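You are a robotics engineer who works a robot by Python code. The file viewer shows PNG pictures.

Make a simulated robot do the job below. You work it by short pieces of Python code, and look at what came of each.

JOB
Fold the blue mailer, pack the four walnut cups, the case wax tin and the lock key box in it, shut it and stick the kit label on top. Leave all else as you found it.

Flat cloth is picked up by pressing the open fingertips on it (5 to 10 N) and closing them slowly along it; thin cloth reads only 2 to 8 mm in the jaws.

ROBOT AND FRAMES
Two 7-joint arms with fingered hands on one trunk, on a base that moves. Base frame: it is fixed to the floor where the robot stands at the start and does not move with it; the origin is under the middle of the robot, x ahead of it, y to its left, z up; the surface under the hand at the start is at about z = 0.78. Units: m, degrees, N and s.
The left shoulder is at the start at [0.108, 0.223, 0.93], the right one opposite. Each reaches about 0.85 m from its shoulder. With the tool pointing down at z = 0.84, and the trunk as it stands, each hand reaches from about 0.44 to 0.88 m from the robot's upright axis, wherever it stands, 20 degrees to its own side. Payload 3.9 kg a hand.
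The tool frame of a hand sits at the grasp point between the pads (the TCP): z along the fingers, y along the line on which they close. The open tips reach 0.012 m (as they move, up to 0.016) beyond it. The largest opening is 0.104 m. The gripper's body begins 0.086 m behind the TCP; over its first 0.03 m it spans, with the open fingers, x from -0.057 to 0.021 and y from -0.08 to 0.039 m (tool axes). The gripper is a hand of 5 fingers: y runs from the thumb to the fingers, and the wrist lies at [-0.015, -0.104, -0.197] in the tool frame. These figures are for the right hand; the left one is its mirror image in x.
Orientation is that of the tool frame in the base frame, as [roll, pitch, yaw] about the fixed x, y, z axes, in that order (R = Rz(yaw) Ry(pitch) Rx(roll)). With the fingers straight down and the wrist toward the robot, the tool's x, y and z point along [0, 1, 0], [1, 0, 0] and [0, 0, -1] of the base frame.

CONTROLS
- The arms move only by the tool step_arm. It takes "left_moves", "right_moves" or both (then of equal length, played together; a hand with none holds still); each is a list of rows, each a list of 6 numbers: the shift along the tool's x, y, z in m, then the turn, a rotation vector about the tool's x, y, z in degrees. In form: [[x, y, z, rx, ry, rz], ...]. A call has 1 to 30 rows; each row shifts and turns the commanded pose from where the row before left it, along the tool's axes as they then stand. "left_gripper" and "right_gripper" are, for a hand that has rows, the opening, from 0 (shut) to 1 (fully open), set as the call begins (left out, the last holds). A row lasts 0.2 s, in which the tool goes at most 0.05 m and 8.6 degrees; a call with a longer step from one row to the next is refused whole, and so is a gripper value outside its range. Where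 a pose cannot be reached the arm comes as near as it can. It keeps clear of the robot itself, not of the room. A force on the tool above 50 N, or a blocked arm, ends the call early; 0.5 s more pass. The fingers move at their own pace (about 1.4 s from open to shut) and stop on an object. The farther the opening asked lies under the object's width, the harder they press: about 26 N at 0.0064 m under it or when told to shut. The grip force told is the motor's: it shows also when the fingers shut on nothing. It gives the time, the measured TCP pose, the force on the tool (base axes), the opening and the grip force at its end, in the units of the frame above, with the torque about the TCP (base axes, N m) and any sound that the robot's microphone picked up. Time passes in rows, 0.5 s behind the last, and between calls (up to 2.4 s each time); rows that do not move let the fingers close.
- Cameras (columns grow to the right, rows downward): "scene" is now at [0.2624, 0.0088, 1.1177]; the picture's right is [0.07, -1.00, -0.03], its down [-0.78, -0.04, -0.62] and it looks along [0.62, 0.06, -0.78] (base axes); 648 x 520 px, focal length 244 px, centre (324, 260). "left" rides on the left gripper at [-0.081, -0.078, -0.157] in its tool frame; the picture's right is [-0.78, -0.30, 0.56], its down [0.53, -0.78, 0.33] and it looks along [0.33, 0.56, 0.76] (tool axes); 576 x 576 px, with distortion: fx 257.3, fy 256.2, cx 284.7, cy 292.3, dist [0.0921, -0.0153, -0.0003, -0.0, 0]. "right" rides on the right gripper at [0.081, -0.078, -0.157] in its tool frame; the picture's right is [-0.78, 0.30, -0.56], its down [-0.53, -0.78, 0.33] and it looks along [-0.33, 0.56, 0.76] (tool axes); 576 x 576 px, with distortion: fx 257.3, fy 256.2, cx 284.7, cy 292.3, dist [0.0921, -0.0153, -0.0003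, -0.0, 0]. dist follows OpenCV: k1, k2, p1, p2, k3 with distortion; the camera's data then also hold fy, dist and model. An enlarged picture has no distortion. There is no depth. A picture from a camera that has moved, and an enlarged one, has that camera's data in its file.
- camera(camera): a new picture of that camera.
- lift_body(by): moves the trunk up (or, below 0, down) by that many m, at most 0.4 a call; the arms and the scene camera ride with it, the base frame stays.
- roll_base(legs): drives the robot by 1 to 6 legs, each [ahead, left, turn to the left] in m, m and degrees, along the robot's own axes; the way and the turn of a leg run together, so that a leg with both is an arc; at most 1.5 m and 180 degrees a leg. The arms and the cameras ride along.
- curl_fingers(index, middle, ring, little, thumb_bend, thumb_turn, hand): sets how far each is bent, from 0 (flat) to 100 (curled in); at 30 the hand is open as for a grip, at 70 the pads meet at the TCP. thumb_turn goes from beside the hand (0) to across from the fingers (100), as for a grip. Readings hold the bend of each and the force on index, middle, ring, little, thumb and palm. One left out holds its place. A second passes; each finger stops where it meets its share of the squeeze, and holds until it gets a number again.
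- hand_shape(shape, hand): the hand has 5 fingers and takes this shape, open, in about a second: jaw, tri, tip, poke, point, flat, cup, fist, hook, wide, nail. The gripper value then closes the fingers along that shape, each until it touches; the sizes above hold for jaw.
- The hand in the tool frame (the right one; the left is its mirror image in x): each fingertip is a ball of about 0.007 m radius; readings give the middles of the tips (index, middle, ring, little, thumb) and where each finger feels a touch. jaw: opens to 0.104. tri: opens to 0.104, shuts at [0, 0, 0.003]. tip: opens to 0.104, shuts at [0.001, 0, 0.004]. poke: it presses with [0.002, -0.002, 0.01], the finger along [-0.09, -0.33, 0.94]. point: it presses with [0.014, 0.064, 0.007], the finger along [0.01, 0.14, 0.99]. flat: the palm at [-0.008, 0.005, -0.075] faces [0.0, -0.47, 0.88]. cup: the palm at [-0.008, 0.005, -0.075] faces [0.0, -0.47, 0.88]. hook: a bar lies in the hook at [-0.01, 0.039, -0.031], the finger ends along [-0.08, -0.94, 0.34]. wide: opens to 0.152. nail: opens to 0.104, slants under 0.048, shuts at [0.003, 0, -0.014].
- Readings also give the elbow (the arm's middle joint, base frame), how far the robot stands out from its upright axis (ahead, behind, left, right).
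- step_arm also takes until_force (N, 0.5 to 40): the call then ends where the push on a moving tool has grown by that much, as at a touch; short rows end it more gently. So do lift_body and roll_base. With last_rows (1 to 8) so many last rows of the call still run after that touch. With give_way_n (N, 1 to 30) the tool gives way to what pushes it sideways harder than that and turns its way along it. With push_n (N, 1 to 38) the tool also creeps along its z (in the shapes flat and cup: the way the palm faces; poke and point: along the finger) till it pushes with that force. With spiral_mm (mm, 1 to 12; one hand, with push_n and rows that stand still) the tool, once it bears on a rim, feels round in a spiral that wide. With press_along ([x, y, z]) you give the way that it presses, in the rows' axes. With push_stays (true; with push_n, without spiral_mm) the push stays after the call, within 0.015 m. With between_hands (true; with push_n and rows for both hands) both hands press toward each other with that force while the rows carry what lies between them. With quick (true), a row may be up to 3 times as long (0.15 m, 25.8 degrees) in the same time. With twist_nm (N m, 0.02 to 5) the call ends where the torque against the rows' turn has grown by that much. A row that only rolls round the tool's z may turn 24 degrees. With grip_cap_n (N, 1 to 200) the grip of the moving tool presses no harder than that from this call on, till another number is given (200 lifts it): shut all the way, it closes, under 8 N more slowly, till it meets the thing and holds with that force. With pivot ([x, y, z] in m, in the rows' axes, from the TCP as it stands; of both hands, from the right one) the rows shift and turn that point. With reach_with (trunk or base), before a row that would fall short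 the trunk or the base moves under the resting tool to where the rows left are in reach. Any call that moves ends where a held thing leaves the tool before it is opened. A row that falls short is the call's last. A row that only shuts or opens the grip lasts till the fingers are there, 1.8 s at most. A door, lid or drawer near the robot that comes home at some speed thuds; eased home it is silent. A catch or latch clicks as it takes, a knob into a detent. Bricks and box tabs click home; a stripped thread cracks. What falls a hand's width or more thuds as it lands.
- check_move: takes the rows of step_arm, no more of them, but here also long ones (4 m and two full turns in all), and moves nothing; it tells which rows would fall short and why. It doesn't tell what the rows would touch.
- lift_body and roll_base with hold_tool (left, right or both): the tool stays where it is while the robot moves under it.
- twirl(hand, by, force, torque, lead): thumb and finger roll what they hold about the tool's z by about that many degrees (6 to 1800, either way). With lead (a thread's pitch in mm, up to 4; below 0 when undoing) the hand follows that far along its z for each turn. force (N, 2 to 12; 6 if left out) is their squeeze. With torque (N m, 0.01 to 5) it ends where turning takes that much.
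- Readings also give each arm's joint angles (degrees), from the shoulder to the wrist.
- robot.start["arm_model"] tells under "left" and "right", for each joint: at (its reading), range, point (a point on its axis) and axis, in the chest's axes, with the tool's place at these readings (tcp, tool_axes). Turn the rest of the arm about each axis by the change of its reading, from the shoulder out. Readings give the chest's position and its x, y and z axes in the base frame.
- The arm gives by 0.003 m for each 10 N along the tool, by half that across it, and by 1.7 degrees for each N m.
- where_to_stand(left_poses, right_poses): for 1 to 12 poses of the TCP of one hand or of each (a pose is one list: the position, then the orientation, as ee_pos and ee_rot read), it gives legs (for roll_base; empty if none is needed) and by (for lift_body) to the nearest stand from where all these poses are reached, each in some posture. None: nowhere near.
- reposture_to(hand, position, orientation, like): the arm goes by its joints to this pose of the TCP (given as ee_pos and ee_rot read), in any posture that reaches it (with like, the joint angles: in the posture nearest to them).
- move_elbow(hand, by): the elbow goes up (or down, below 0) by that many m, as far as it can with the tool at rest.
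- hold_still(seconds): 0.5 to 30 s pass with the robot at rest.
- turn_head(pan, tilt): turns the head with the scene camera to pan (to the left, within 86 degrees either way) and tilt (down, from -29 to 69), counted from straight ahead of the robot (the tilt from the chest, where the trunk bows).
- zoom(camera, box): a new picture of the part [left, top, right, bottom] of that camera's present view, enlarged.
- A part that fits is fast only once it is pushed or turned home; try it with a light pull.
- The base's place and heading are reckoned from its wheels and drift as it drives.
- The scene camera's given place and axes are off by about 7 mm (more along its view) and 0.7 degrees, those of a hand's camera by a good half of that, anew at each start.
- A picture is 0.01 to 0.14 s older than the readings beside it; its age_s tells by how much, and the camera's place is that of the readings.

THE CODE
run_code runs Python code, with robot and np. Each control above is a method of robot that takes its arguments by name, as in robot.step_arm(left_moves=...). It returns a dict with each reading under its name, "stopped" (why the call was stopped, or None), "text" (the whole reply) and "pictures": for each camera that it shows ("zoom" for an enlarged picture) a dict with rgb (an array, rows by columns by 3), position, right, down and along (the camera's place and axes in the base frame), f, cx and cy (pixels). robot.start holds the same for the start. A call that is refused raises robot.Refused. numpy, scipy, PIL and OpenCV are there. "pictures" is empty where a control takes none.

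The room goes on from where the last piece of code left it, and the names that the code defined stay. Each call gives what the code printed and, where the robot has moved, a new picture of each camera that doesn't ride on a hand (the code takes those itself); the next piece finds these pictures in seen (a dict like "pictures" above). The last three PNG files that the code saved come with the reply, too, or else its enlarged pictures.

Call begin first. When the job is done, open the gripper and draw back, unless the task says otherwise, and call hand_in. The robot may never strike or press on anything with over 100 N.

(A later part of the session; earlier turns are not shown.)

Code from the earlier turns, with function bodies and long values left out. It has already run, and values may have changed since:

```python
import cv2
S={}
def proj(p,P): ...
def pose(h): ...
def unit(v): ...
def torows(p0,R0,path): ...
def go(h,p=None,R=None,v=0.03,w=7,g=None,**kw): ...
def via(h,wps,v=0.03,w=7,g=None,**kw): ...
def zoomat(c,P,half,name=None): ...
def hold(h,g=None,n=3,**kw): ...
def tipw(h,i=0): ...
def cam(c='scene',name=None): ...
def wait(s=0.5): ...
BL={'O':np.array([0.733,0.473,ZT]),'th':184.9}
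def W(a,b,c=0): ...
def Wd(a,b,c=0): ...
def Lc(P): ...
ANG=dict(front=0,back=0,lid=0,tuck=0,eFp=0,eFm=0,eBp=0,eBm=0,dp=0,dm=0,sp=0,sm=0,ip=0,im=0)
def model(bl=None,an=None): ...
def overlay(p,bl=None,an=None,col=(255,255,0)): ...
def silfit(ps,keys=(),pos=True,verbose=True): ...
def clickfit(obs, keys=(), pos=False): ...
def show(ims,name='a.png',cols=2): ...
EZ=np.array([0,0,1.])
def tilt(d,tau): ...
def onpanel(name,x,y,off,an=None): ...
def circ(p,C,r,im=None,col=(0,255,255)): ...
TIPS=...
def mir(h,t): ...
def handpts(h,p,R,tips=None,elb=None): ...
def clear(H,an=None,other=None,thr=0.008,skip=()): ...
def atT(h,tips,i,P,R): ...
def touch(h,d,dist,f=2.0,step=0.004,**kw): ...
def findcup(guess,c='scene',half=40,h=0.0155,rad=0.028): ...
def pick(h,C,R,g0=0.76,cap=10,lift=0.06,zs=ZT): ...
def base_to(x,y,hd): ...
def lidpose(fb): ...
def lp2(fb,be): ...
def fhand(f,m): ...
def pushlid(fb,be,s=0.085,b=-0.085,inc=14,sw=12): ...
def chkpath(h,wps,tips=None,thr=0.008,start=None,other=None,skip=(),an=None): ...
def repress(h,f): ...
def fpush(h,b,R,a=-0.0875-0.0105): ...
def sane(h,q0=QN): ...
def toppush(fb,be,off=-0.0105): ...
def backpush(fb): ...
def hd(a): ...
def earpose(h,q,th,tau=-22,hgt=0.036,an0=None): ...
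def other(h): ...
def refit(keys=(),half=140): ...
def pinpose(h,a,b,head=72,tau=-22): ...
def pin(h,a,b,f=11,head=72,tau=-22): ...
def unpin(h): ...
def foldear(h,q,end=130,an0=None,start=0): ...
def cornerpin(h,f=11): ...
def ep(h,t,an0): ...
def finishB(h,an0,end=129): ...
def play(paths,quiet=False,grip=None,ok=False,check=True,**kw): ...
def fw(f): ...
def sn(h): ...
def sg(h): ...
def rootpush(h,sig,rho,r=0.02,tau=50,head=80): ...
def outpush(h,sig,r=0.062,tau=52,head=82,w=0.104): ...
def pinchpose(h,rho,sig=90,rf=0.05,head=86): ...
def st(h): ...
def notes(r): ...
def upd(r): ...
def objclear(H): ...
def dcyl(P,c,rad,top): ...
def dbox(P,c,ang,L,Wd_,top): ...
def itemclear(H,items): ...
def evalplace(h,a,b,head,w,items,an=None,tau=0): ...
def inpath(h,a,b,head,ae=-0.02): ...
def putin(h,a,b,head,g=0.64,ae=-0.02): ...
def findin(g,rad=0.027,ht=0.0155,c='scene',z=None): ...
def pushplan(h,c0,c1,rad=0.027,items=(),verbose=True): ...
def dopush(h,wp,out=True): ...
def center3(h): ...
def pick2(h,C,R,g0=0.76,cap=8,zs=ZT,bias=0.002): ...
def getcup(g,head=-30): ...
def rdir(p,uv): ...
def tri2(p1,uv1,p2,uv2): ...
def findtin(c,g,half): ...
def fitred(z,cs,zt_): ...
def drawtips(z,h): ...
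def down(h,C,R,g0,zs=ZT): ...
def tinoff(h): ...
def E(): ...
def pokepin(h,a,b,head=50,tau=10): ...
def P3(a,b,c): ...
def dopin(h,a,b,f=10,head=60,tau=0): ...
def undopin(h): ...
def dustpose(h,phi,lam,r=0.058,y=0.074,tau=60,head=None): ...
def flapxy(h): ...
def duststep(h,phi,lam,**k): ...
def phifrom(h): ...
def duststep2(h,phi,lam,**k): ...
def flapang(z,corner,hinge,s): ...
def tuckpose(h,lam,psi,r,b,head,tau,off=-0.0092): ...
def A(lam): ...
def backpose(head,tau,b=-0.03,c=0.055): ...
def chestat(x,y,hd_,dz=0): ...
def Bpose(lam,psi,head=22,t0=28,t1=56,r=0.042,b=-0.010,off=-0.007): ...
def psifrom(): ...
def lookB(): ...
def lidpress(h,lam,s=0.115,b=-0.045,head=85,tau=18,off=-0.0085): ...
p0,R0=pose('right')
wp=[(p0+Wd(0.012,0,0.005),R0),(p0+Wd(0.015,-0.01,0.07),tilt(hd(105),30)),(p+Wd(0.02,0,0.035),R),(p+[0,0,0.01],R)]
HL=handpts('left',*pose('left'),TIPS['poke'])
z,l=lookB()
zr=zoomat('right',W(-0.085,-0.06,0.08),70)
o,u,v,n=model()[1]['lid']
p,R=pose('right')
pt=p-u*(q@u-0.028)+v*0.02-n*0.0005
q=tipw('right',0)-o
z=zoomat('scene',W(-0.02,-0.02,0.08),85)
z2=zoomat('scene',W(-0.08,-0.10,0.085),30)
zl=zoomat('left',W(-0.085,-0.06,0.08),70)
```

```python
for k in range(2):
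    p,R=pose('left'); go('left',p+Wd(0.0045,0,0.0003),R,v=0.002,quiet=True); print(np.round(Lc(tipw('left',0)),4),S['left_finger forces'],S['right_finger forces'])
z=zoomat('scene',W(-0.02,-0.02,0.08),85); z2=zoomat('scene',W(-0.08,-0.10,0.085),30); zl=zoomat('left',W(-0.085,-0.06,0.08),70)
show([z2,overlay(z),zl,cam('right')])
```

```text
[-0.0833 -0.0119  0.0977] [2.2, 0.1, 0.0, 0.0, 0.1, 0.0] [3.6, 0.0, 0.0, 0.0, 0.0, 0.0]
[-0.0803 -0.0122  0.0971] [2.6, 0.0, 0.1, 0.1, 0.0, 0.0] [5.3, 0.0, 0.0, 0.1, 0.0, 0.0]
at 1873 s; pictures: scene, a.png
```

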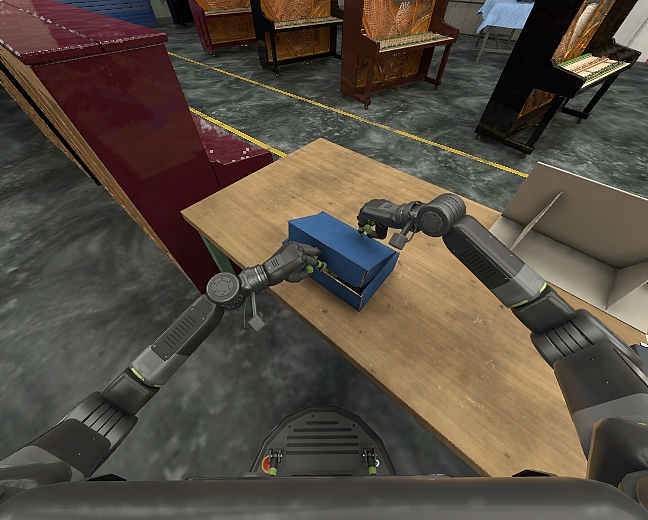

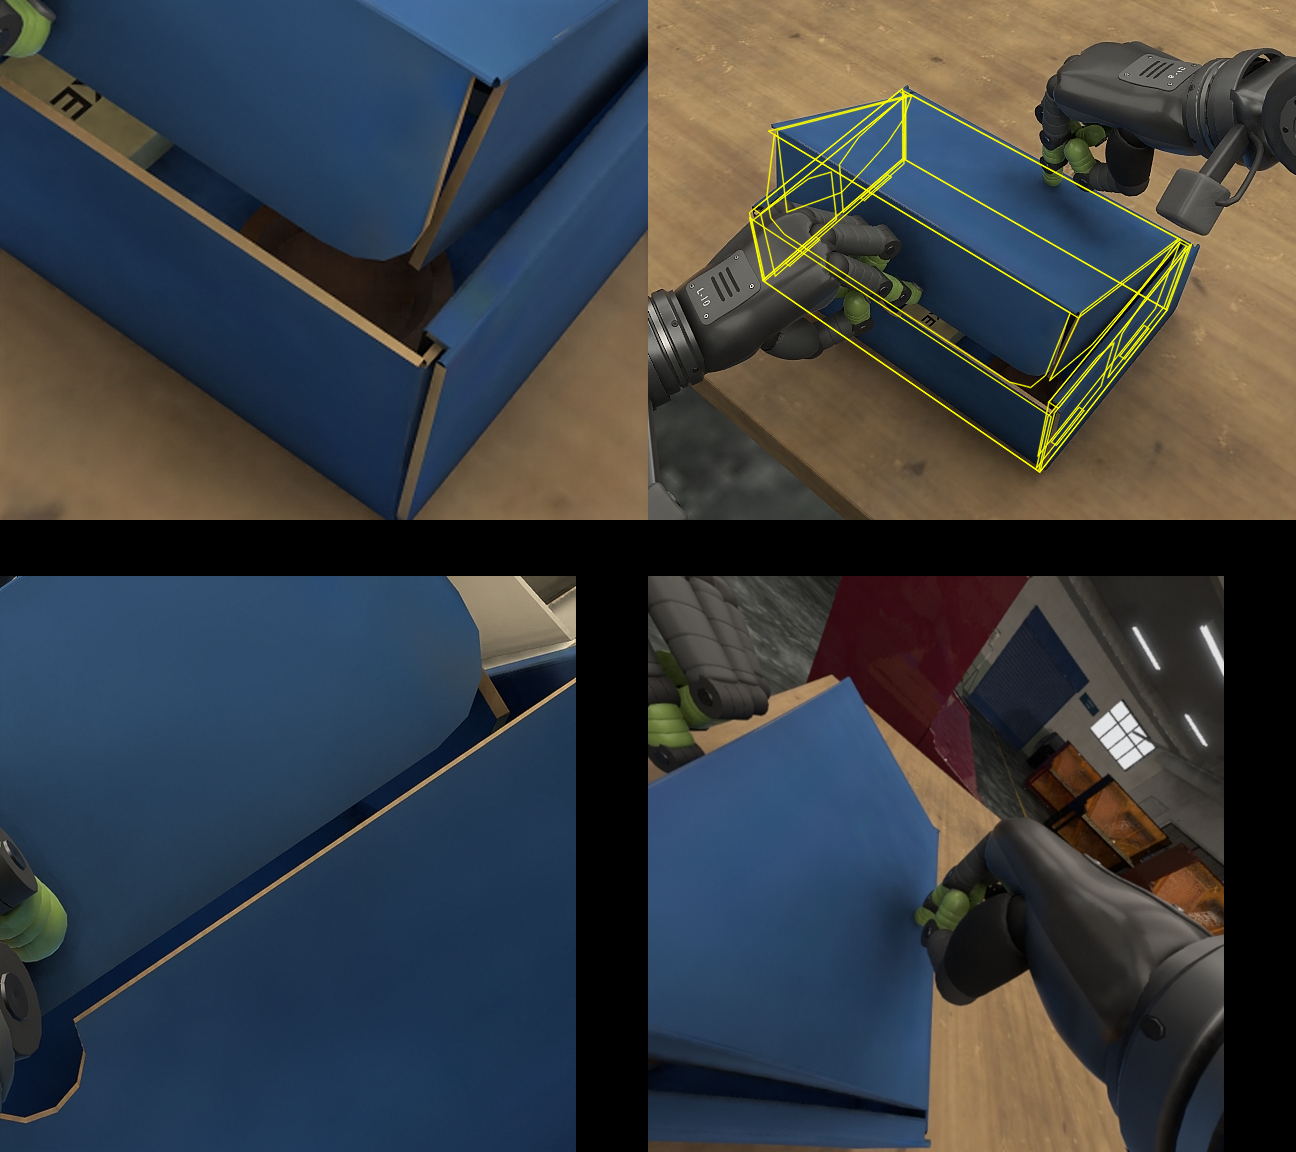

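```python
o,u,v,n=model()[1]['lid']
for dn,dc in ((0.0025,-0.006),(0.0025,-0.003),(0.002,0.0)):
    pl,Rl=pose('left'); pr,Rr_=pose('right')
    N=3; play({'left':[(pl+Wd(0.0004,0,dc)*(k+1)/N,Rl) for k in range(N)],'right':[(pr+(n*(dn+0.0012))*(k+1)/N,Rr_) for k in range(N)]},quiet=True)
    q=tipw('right',0)-o; print(np.round([q@u,q@v,q@n],4),np.round(Lc(tipw('left',0)),4),S['left_finger forces'],S['right_finger forces'])
    if S['right_finger forces'][0]>16: break
z=zoomat('scene',W(-0.02,-0.02,0.08),85); silfit([z],['lid'],pos=False); z2=zoomat('scene',W(-0.08,-0.10,0.085),30); zl=zoomat('left',W(-0.085,-0.06,0.08),70)
show([z2,overlay(z),zl,cam('right')])
```

```text
[ 0.029  -0.0276 -0.0085] [-0.0789 -0.013   0.0909] [2.7, 0.1, 0.1, 0.1, 0.0, 0.0] [7.2, 0.0, 0.0, 0.0, 0.1, 0.0]
[ 0.0299 -0.0251 -0.0067] [-0.0798 -0.0112  0.0902] [2.3, 0.0, 0.0, 0.0, 0.0, 0.0] [10.0, 0.0, 0.0, 0.0, 0.0, 0.0]
[ 0.0287 -0.0271 -0.0062] [-0.0788 -0.0126  0.087 ] [3.1, 0.0, 0.0, 0.0, 0.0, 0.0] [12.3, 0.0, 0.0, 0.1, 0.1, 0.1]
O [0.5864 0.5247 0.78  ] th 355.73 {'lid': np.float64(70.3)}
at 1876 s; pictures: scene, a.png
```

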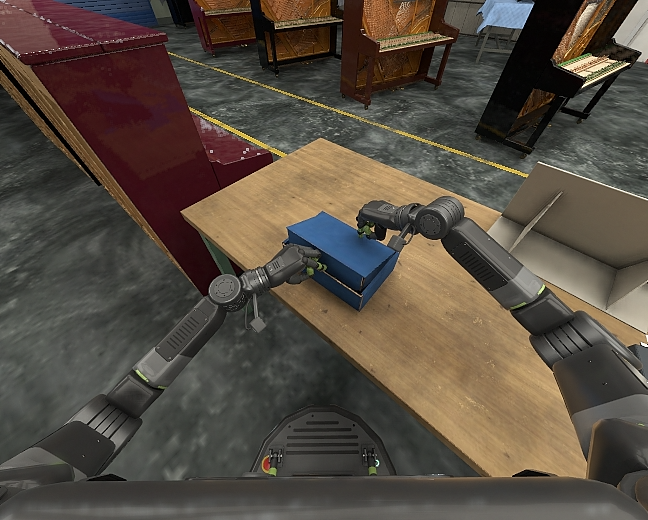

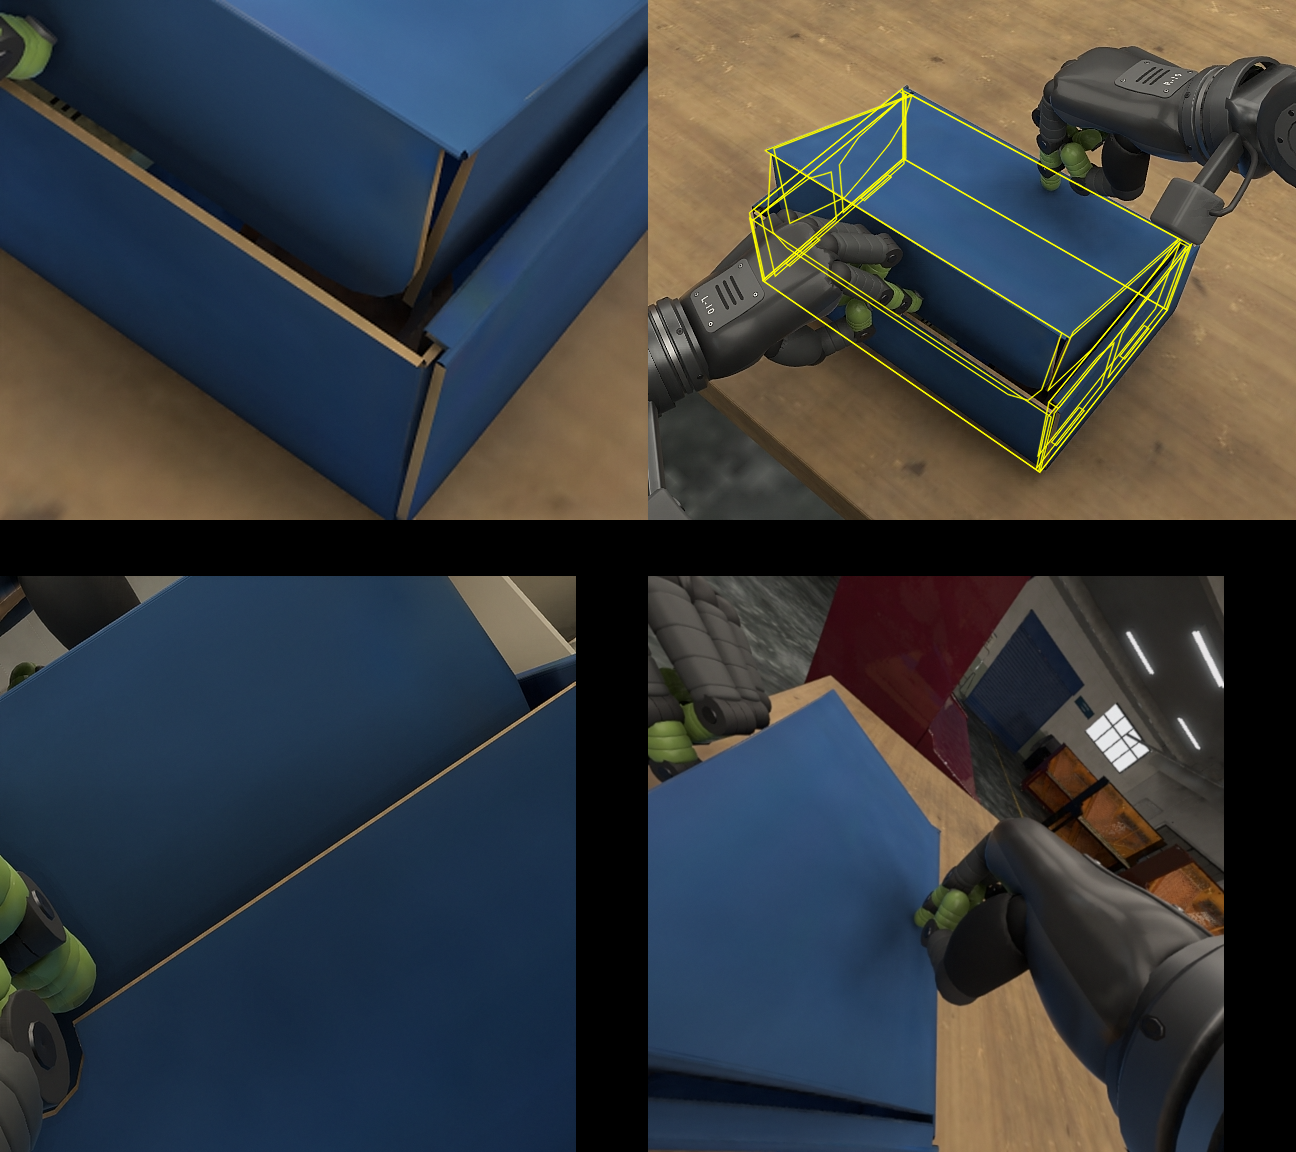

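```python
pl,Rl=pose('left')
via('left',[(pl+Wd(-0.012,0,0.001),Rl),(pl+Wd(-0.03,0,0.012),Rl)],v=0.004,quiet=True); print(S['right_finger forces'])
z0=zoomat('scene',W(-0.02,-0.02,0.08),85)
p,R=lidpress('left',70.5,s=0.14,b=0.02,head=25,tau=22)
wp=[(pl+Wd(-0.035,0.01,0.08),R),(p+[0,0,0.03],R),(p+[0,0,0.008],R)]
HR=handpts('right',*pose('right'),TIPS['poke'])
print(chkpath('left',wp,tips=TIPS['poke'],thr=0.008,other=HR),clear(handpts('left',*lidpress('left',90,s=0.14,b=0.02,head=25,tau=22),TIPS['poke']),{'lid':90,'tuck':90},HR,0.008))
via('left',wp,v=0.015,quiet=True)
z=zoomat('scene',W(-0.02,-0.02,0.08),85); silfit([z],['lid'],pos=False); z2=zoomat('scene',W(-0.08,-0.10,0.085),30)
show([z0,overlay(z),z2,cam('left')]); print(S['left_joint angles'])
```

```text
[4.8, 0.1, 0.1, 0.0, 0.0, 0.0]
{'hands': 74, 'f0d/lid': 5} {'f0d/lid': -2, 'hands': (86, 'f1p', 'f0p')}
O [0.5864 0.5247 0.78  ] th 355.73 {'lid': np.float64(81.3)}
[62.0, 33.6, -59.8, 98.4, 76.9, -45.7, -13.1]
at 1882 s; pictures: scene, a.png
```

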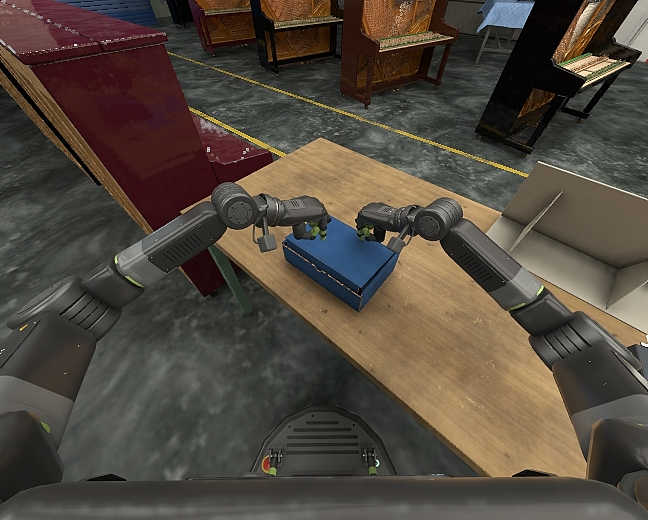

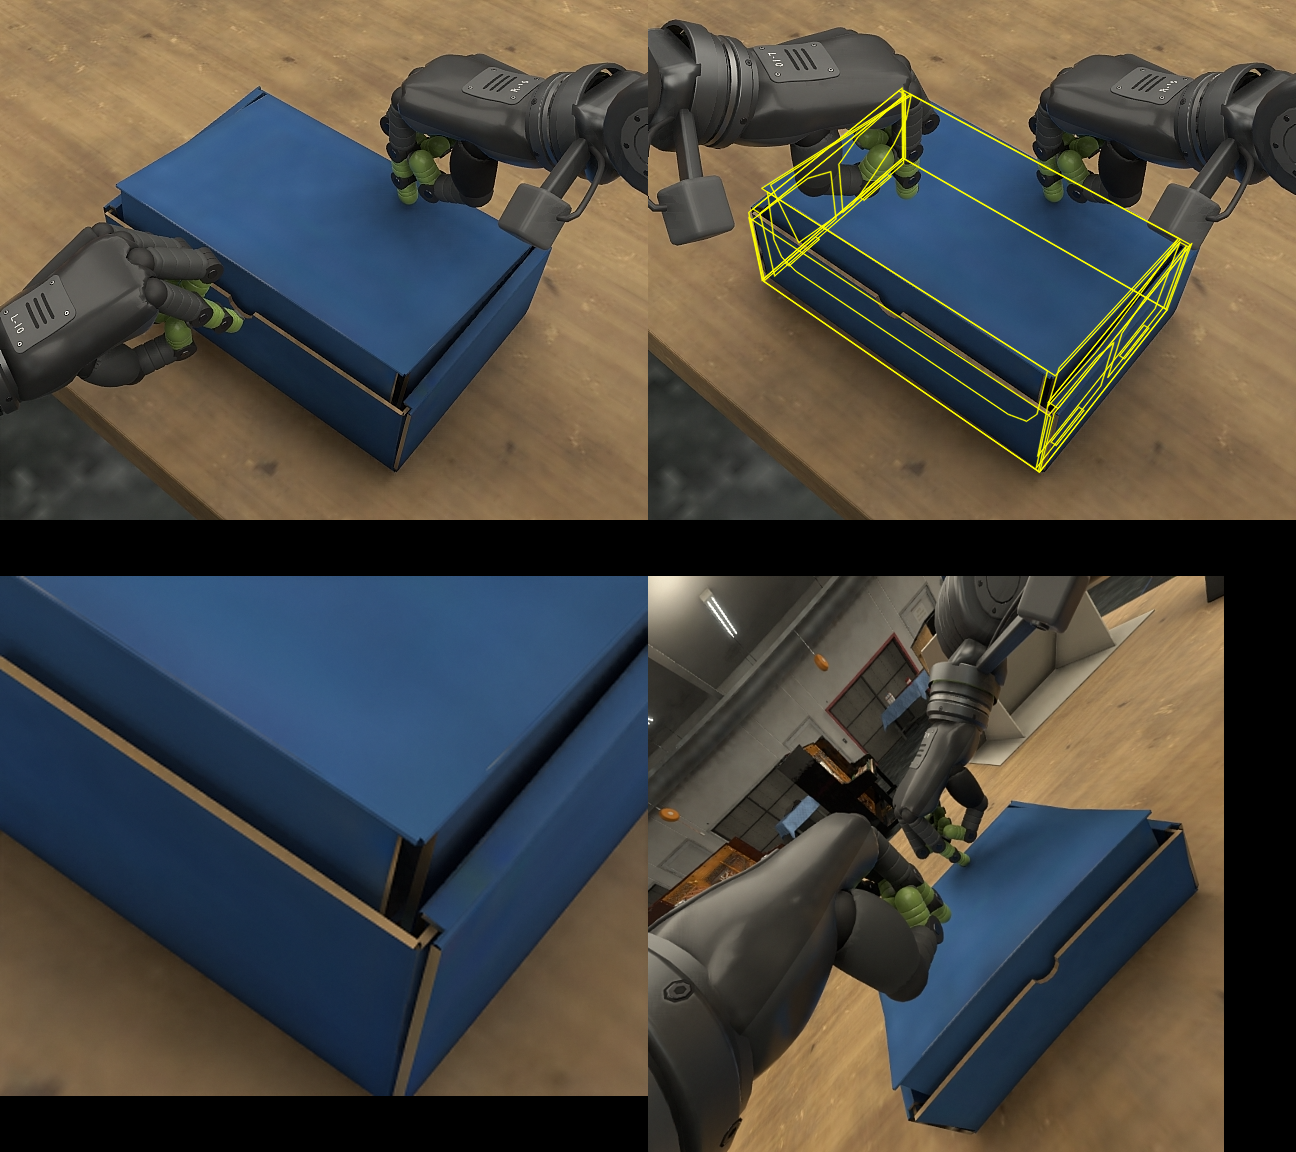

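```python
def LP_(l): return lidpress('left',l,s=0.14,b=0.01,head=25,tau=22)
via('left',[LP_(78),LP_(82)],v=0.008,quiet=True,until_force=6); print(S['left_finger forces'],S['right_finger forces'])
pr,Rr_=pose('right'); via('right',[(pr+[0,0,0.03],Rr_),(P3(0.0,-0.24,0.16),tilt(hd(85),35))],v=0.015,quiet=True)
for l in (85,88,90):
    go('left',*LP_(l),v=0.004,quiet=True,until_force=6,ok=True); print(l,np.round(Lc(tipw('left',0)),4),S['left_finger forces'])
    if S['left_finger forces'][0]>6: break
ANG['lid']=89;ANG['tuck']=88
z=zoomat('scene',W(-0.02,-0.02,0.08),85); z2=zoomat('scene',W(-0.08,-0.10,0.08),30)
show([z,z2,cam('left'),zoomat('right',W(0,-0.1,0.08),130)])
```

```text
[0.0, 0.0, 0.0, 0.0, 0.0, 0.0] [5.1, 0.0, 0.0, 0.1, 0.0, 0.0]
85 [-0.0519  0.0097  0.1007] [1.1, 0.0, 0.0, 0.0, 0.1, 0.0]
88 [-0.0502  0.0112  0.0955] [1.2, 0.0, 0.0, 0.1, 0.0, 0.0]
left t=1892.4 pos=[0.5352, 0.5417, 0.8753] err=[0.6 0.7 3.6]mm 0.2deg F=[2.4, -0.6, 2.0] w=0.0 ff=[2.6, 0.0, 0.0, 0.0, 0.1, 0.1] touch=[[-0.0052, 0.0024, 0.0114], None, None, None, None]
  NOTE: ["stopped in row 2 (left hand): the force on the tool changed by as much as was asked; the commanded pose now lies on the row's line, as far along as the tool got"]
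90 [-0.0518  0.0108  0.0923] [2.6, 0.0, 0.0, 0.0, 0.1, 0.1]
at 1892 s; pictures: scene, a.png
```

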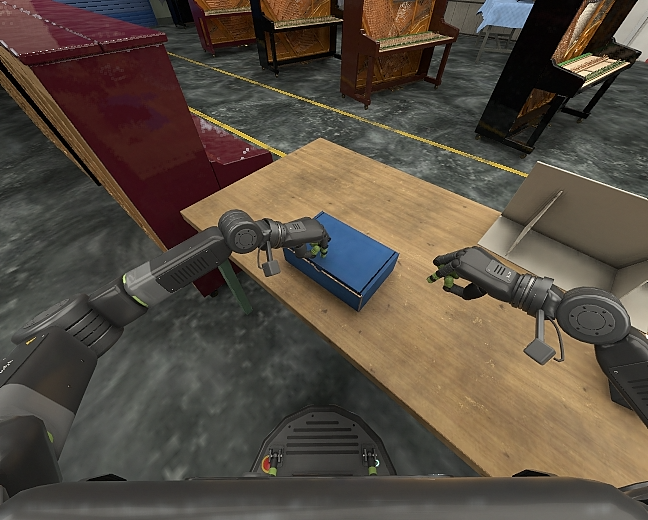

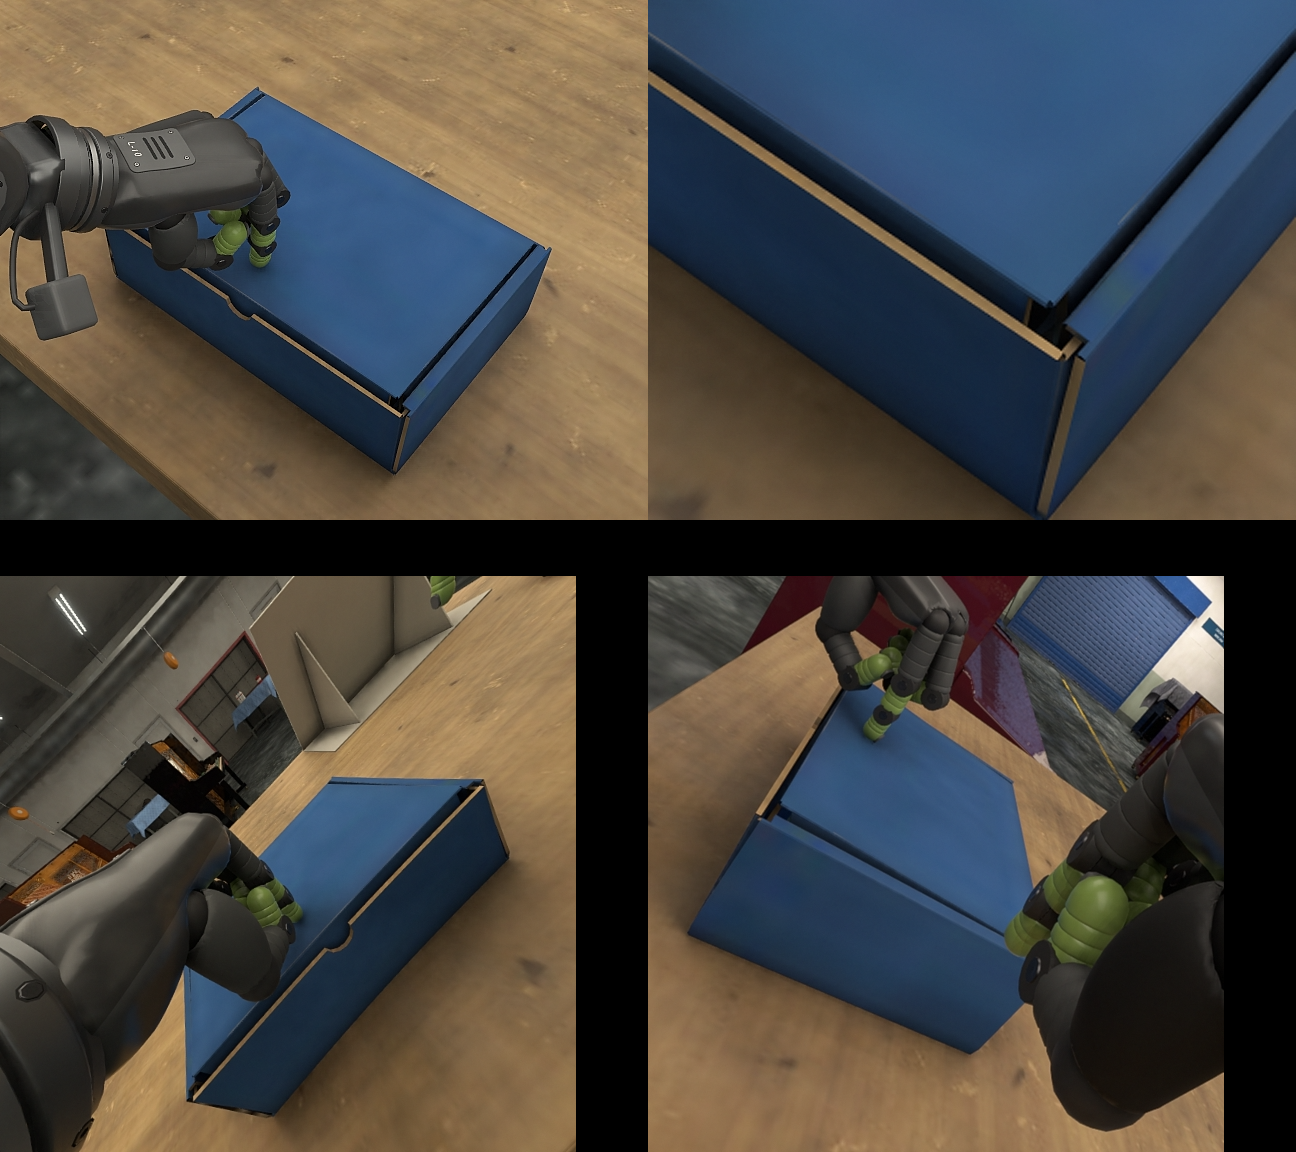

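```python
h='left'
hold(h,None,10,push_n=8,press_along=[float(a) for a in pose(h)[1].T@-EZ]); print(np.round(Lc(tipw(h,0)),4),S['left_finger forces'],S['left_touch'][0])
z0=zoomat('scene',W(-0.08,-0.10,0.08),30)
p,R=pose(h); go(h,p+[0,0,0.03],R,v=0.004,quiet=True); wait(2)
z1=zoomat('scene',W(-0.08,-0.10,0.08),30); zr=zoomat('right',W(-0.03,-0.1,0.08),90)
show([z0,z1,zr,cam('left')])
```

```text
[-0.0537  0.0103  0.0912] [6.8, 0.1, 0.1, 0.1, 0.0, 0.1] [-0.0045, 0.0015, 0.0085]
at 1899 s; pictures: scene, a.png
```

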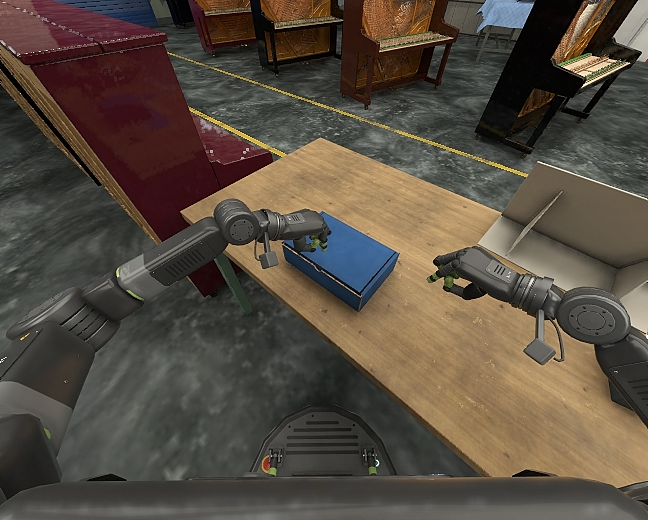

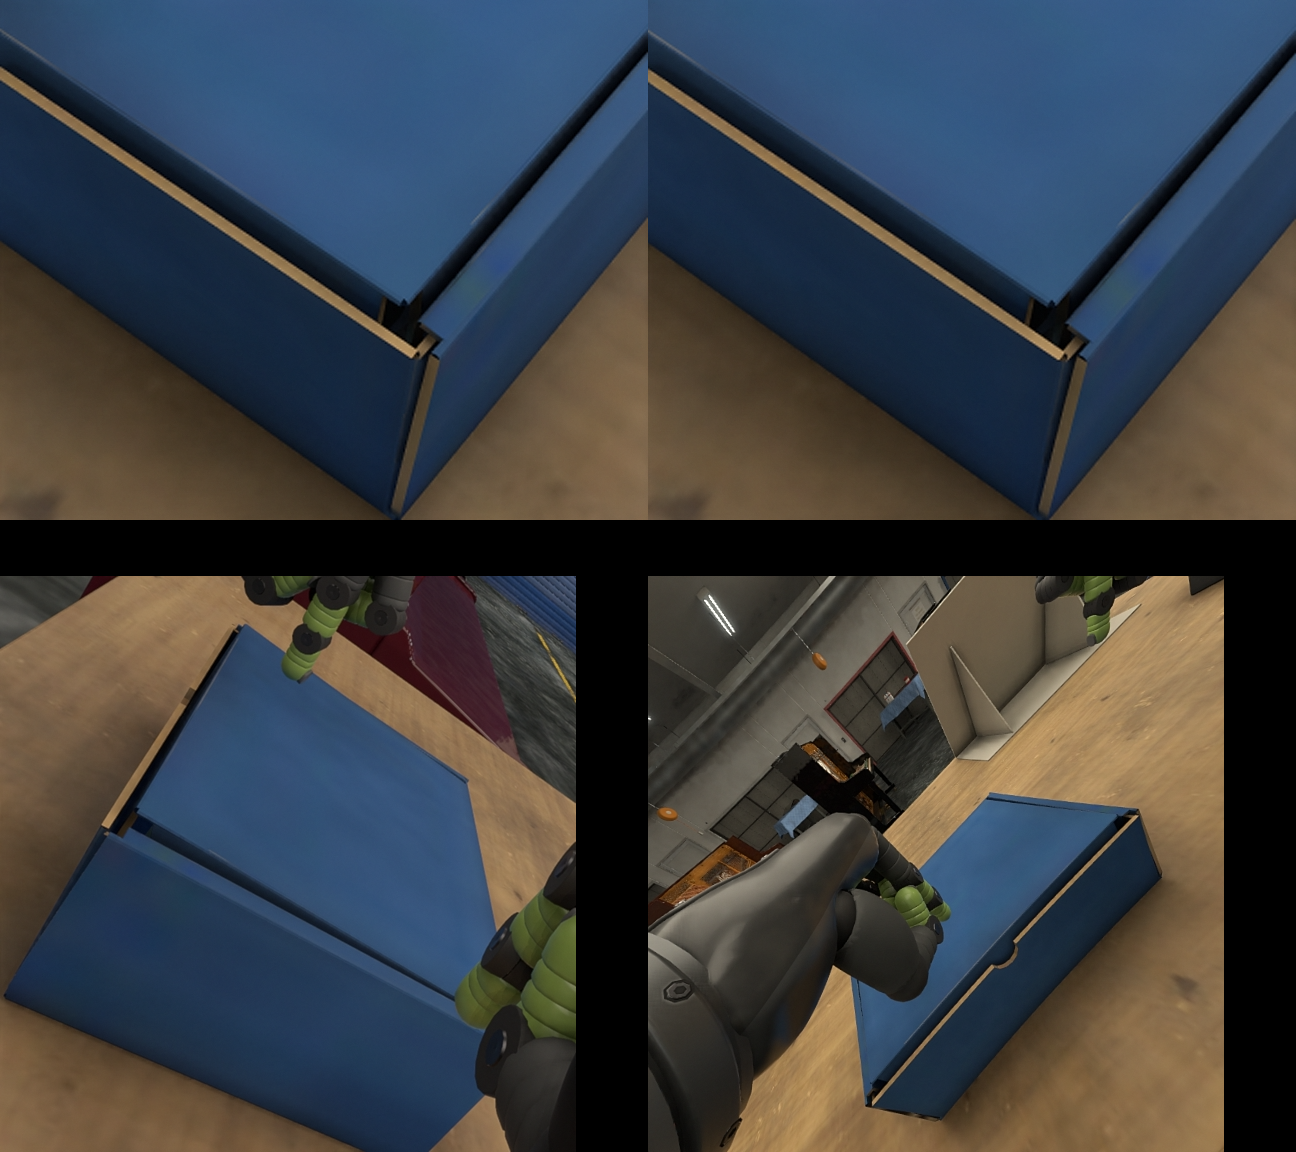

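```python
h='left'
def probe(h,a,b,c0=0.10,head=25,tau=15):
    R=tilt(hd(-sg(h)*head),tau); go(h,atT(h,TIPS['poke'],0,P3(a,b,c0+0.008),R),R,quiet=True,v=0.02); go(h,atT(h,TIPS['poke'],0,P3(a,b,c0-0.002),R),R,quiet=True,v=0.005)
    hold(h,None,12,push_n=2.5,press_along=[float(x) for x in R.T@-EZ]); L=Lc(tipw(h,0)); f=S[h+'_finger forces'][0]
    p,_=pose(h); go(h,p+[0,0,0.015],R,quiet=True); print(np.round(L,4),f); return L
for a,b in ((-0.065,0.0),(0.0,0.0),(0.07,0.0),(-0.065,0.09),(-0.065,-0.09)): probe(h,a,b)
```

```text
[-0.0642 -0.0001  0.0926] 3.6
[ 0.0028 -0.001   0.0903] 2.3
[0.0658 0.0001 0.0887] 1.0
[-0.063   0.0889  0.0937] 3.0
[-0.0656 -0.0884  0.0938] 2.7
at 1928 s; pictures: scene
```

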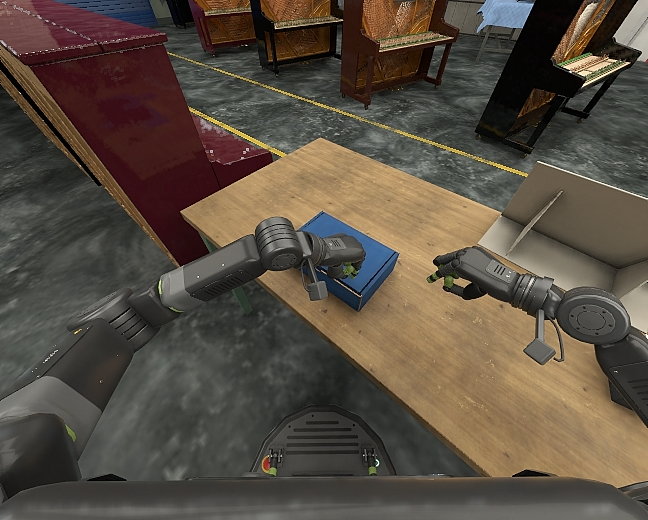

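```python
h='left'
go(h,P3(-0.02,0.15,0.135),tilt(hd(-20),10),quiet=True)
l=cam('left'); zl=zoomat('left',W(-0.078,0.122,0.083),48)
zs=zoomat('scene',W(-0.078,0.122,0.083),16); zs2=zoomat('scene',W(-0.078,-0.122,0.083),16)
show([l,zl,zs,zs2])
```

```text
at 1931 s; pictures: scene, a.png
```

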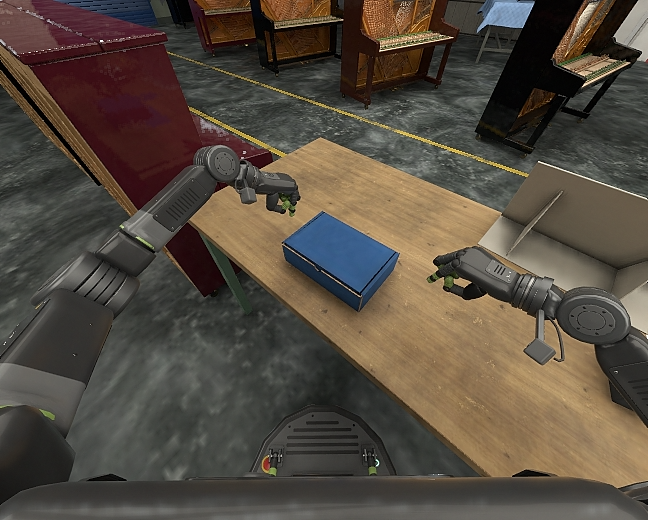

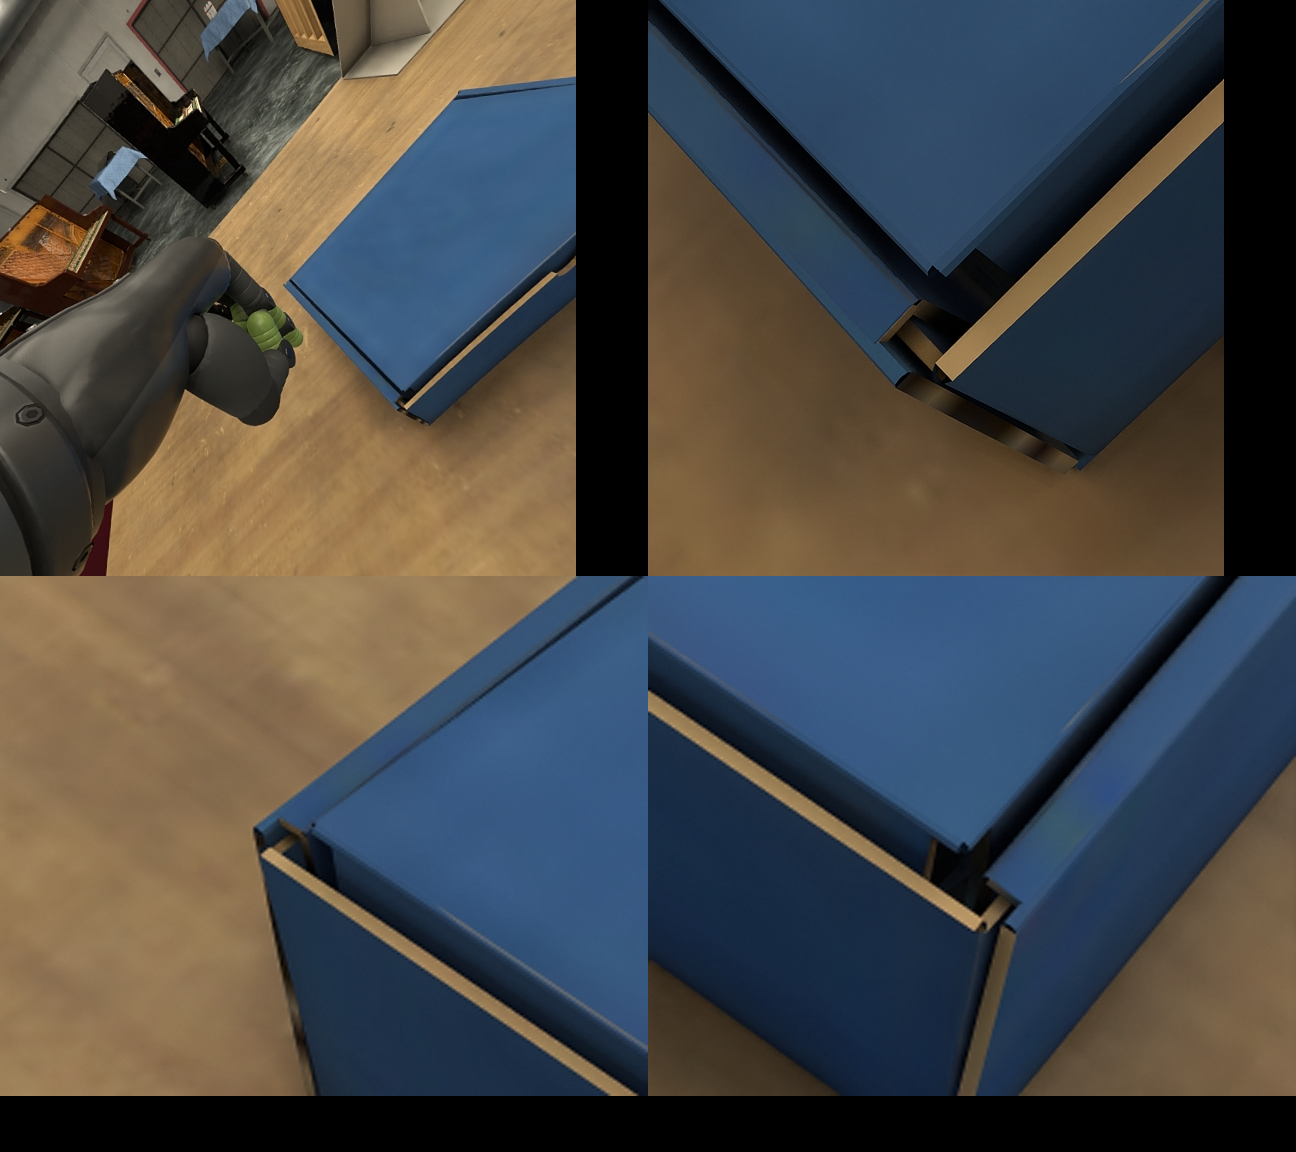

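```python
def bright(ims,gam=0.45,gain=3):
    a=np.mean([i['rgb'].astype(float) for i in ims],0)/255; return (np.clip((a*gain)**gam,0,1)*255).astype(np.uint8)
zz=[zoomat('scene',W(-0.078,-0.119,0.08),9) for k in range(4)]
b1=bright(zz); o=np.ascontiguousarray(b1.copy())
an=dict(ANG,lid=88,tuck=87,dm=97,dp=94); M,F=model(None,an)
for k in ('dm','tuck'):
    cv2.polylines(o,[np.round(proj(zz[0],M[k])*8).astype(np.int32)],True,(255,255,0),1,cv2.LINE_AA,3)
o=circ(zz[0],P3(-0.044,-0.083,0.018),0.027,o)
show([b1,o])
```

```text
at 1931 s; pictures: a.png
```

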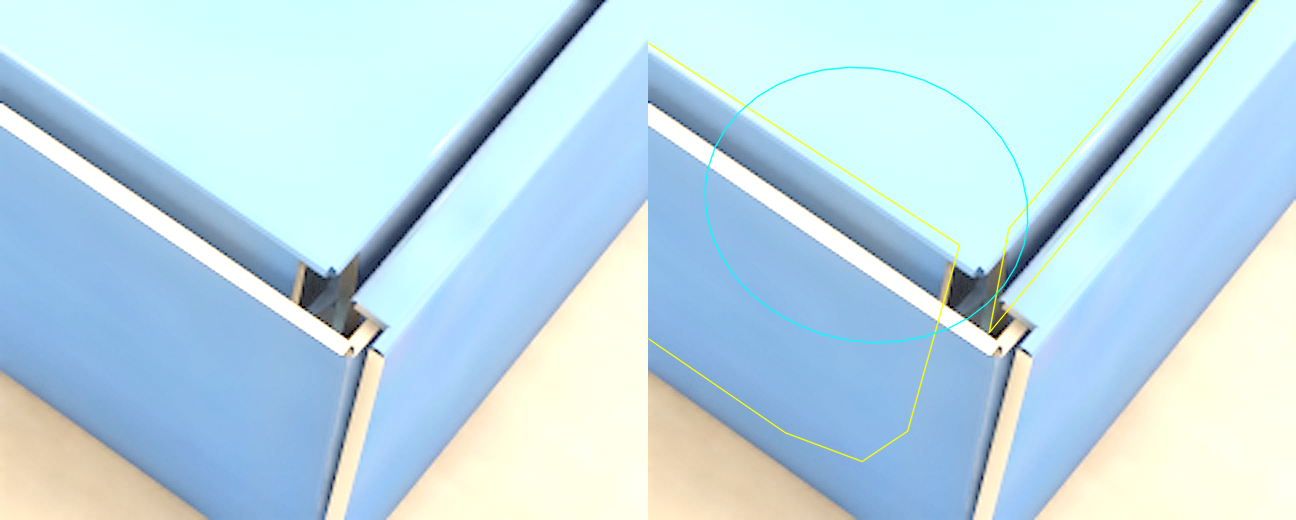

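```python
go('left',P3(-0.10,0.20,0.17),tilt(hd(-25),15),quiet=True)
def campose(h,C,head,tau=0):
    R=tilt(hd(head),tau); return np.array(C)-R@mir(h,[0.081,-0.078,-0.157]),R
hole=P3(-0.0845,-0.121,0.080); d=unit(Wd(0.43,0.12,-0.895))
p,R=campose('right',hole-d*0.165,22); print(np.round(Lc(p),3),clear(handpts('right',p,R,TIPS['poke']),an,None,0.02))
via('right',[(p+[0,0,0.06]+Wd(0,-0.03,0),R),(p,R)],quiet=True,v=0.02)
zz=[zoomat('right',hole,22) for k in range(4)]
b1=bright(zz,0.5,2.2); o=np.ascontiguousarray(b1.copy())
for k in ('dm','tuck'):
    cv2.polylines(o,[np.round(proj(zz[0],M[k])*8).astype(np.int32)],True,(255,255,0),1,cv2.LINE_AA,3)
o=circ(zz[0],P3(-0.044,-0.083,0.018),0.027,o)
show([b1,o]); print(S['right_joint angles'])
```

```text
[-0.053 -0.187  0.071] {}
Traceback (most recent call last):
  File "code201", line 6, in <module>
    via('right',[(p+[0,0,0.06]+Wd(0,-0.03,0),R),(p,R)],quiet=True,v=0.02)
    ~~~^^^^^^^^^^^^^^^^^^^^^^^^^^^^^^^^^^^^^^^^^^^^^^^^^^^^^^^^^^^^^^^^^^
  File "code7", line 50, in via
    return play({h:densify(h,wps,v,w)},grip=None if g is None else {h:g},**kw)
  File "code97", line 8, in play
    if not t.startswith('every row is in reach'): raise Halt('precheck '+h+': '+t[:400])
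                                                  ^^^^^^^^^^^^^^^^^^^^^^^^^^^^^^^^^^^^^^
Halt: precheck right: right hand would fall short: row 4, 5, 6, 7, 8, 9, 10, 11 (row 4: joint 4 at its end (1 is at the shoulder); short by 0.004 m and 3.0 degrees; another posture of the arm reaches the last pose; with reach_with the robot looks for a place from which the rows are in reach)
right fingertips at the last pose, as now bent (base frame): [[0.521, 0.345, 0.848], [0.52, 0.333, 0.898], [0.522, 0.317, 0.906],
at 1932 s; pictures: scene
```

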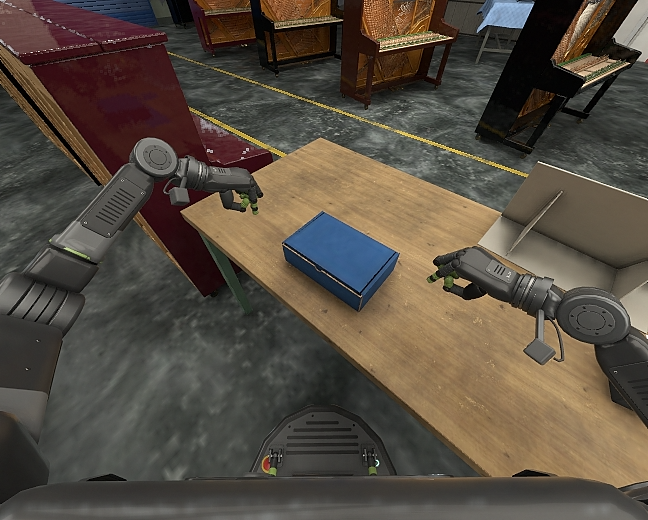

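```python
p,R=campose('left',hole-d*0.21,-12); print(np.round(Lc(p),3),clear(handpts('left',p,R,TIPS['poke']),an,None,0.02))
via('left',[(p+[0,0,0.04],R),(p,R)],quiet=True,v=0.025)
def peek():
    zz=[zoomat('left',hole,20) for k in range(4)]
    b1=bright(zz,0.5,2.2); o=np.ascontiguousarray(b1.copy())
    for k in ('dm','tuck'):
        cv2.polylines(o,[np.round(proj(zz[0],M[k])*8).astype(np.int32)],True,(255,255,0),1,cv2.LINE_AA,3)
    return b1,circ(zz[0],P3(-0.044,-0.083,0.018),0.027,o),zz[0]
b1,o,zp=peek()
show([b1,o]); print(S['left_joint angles'])
```

```text
[-0.082 -0.083  0.111] {'f0d/lid': 11, 'f0d/tuck': 12}
[64.9, 19.7, -69.0, 109.6, 49.1, -75.5, 29.4]
at 1935 s; pictures: scene, a.png
```

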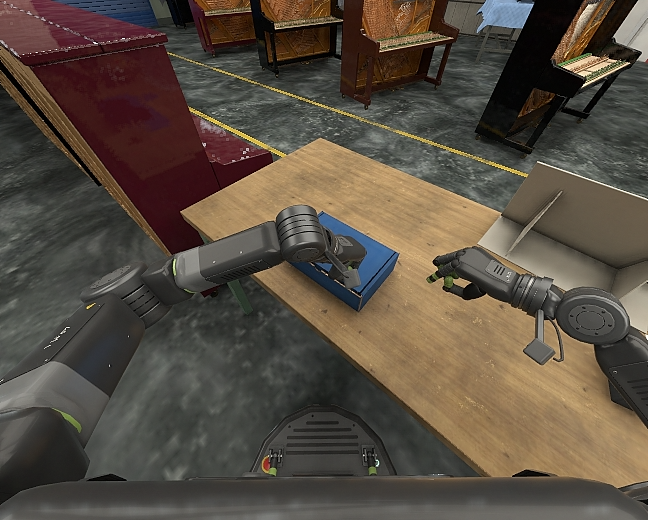

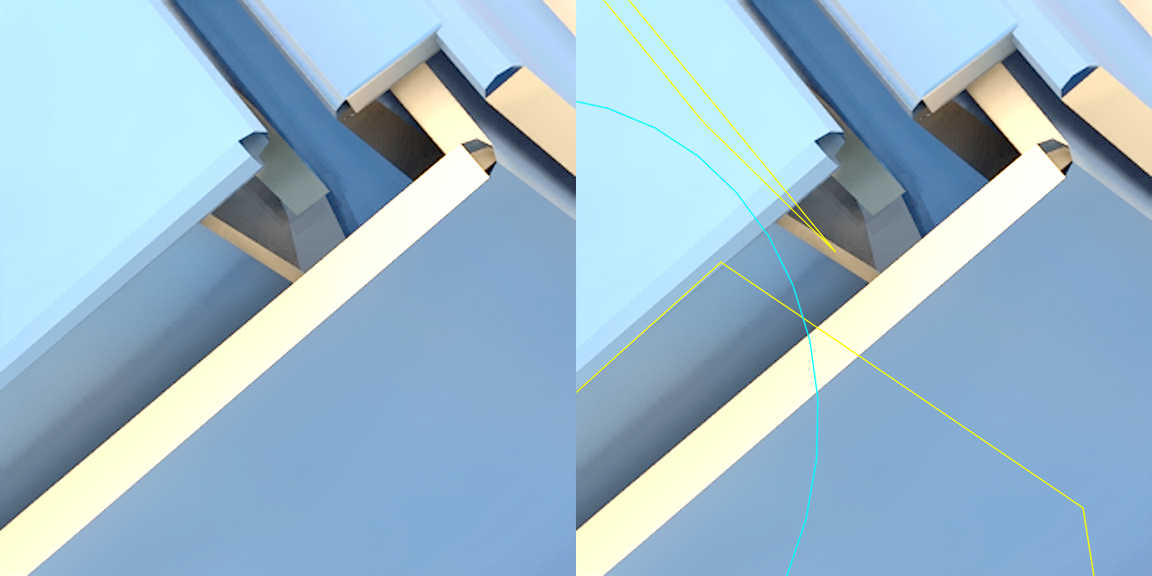

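```python
via('left',[(pose('left')[0]+[0,0,0.03],pose('left')[1]),(P3(-0.17,0.12,0.14),tilt(hd(-25),45))],quiet=True)
ANG.update(lid=88,tuck=87,dm=97,dp=94)
z=zoomat('scene',W(-0.0,-0.0,0.05),85); silfit([z],[])
z2=zoomat('scene',W(-0.03,-0.125,0.083),30); z3=zoomat('scene',W(-0.085,0.0,0.075),22)
def spinepose(a,head,tau,b=-0.130):
    R=tilt(hd(head),tau); return atT('right',TIPS['poke'],0,P3(a,b,0.083+0.0075),R),R
for a in (0.0,0.025):
    for head in (75,95):
        for tau in (25,35,45):
            p,R=spinepose(a,head,tau); H=handpts('right',p,R,TIPS['poke'])
            print(a,head,tau,[{k:v for k,v in clear(H,{'lid':l},None,0.004).items() if not k.startswith('f0d')} for l in (88,64,52)],robot.check_move(right_moves=torows(*pose('right'),[(p,R)]))['text'][:15])
show([overlay(z),overlay(z2),z2,overlay(z3)])
```

```text
O [0.5882 0.5211 0.78  ] th 354.66 {}
0.0 75 25 [{}, {}, {'f0p/lid': 3, 'f1p/lid': -7, 'f1k/lid': -7, 'f1d/lid': -6, 'f0p/dm': 3, 'f1p/dm': -5, 'f1k/dm': -6, 'f1d/dm': -5}] every row is in
0.0 75 35 [{}, {}, {'f1p/lid': -3, 'f1k/lid': -2, 'f1d/lid': -2, 'f1p/dm': -2, 'f1k/dm': -1, 'f1d/dm': -1}] every row is in
0.0 75 45 [{}, {}, {}] every row is in
0.0 95 25 [{}, {}, {'f2k/lid': 0, 'f1p/lid': -9, 'f2d/lid': 1, 'f2p/lid': 0, 'f1k/lid': -10, 'f1d/lid': -9, 'f2k/dm': 2, 'f0p/dm': 4, 'f1p/dm': -4, 'f2d/dm': 3, 'f2p/dm': 2, 'f1k/dm': -8, 'f1d/dm': -7}] every row is in
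0.0 95 35 [{}, {}, {'f1p/lid': -6, 'f2p/lid': 4, 'f1k/lid': -6, 'f1d/lid': -5, 'f1p/dm': -5, 'f1k/dm': -4, 'f1d/dm': -4}] every row is in
0.0 95 45 [{}, {}, {'f1p/lid': 3, 'f1k/lid': 3, 'f1d/lid': 4, 'f1p/dm': 3, 'f1k/dm': 4}] every row is in
0.025 75 25 [{}, {}, {'f0p/lid': 2, 'f0p/dm': 3}] every row is in
0.025 75 35 [{}, {}, {}] every row is in
0.025 75 45 [{}, {}, {}] every row is in
0.025 95 25 [{}, {}, {'f0p/lid': 4}] every row is in
0.025 95 35 [{}, {}, {}] every row is in
0.025 95 45 [{}, {}, {}] every row is in
at 1938 s; pictures: scene, a.png
```

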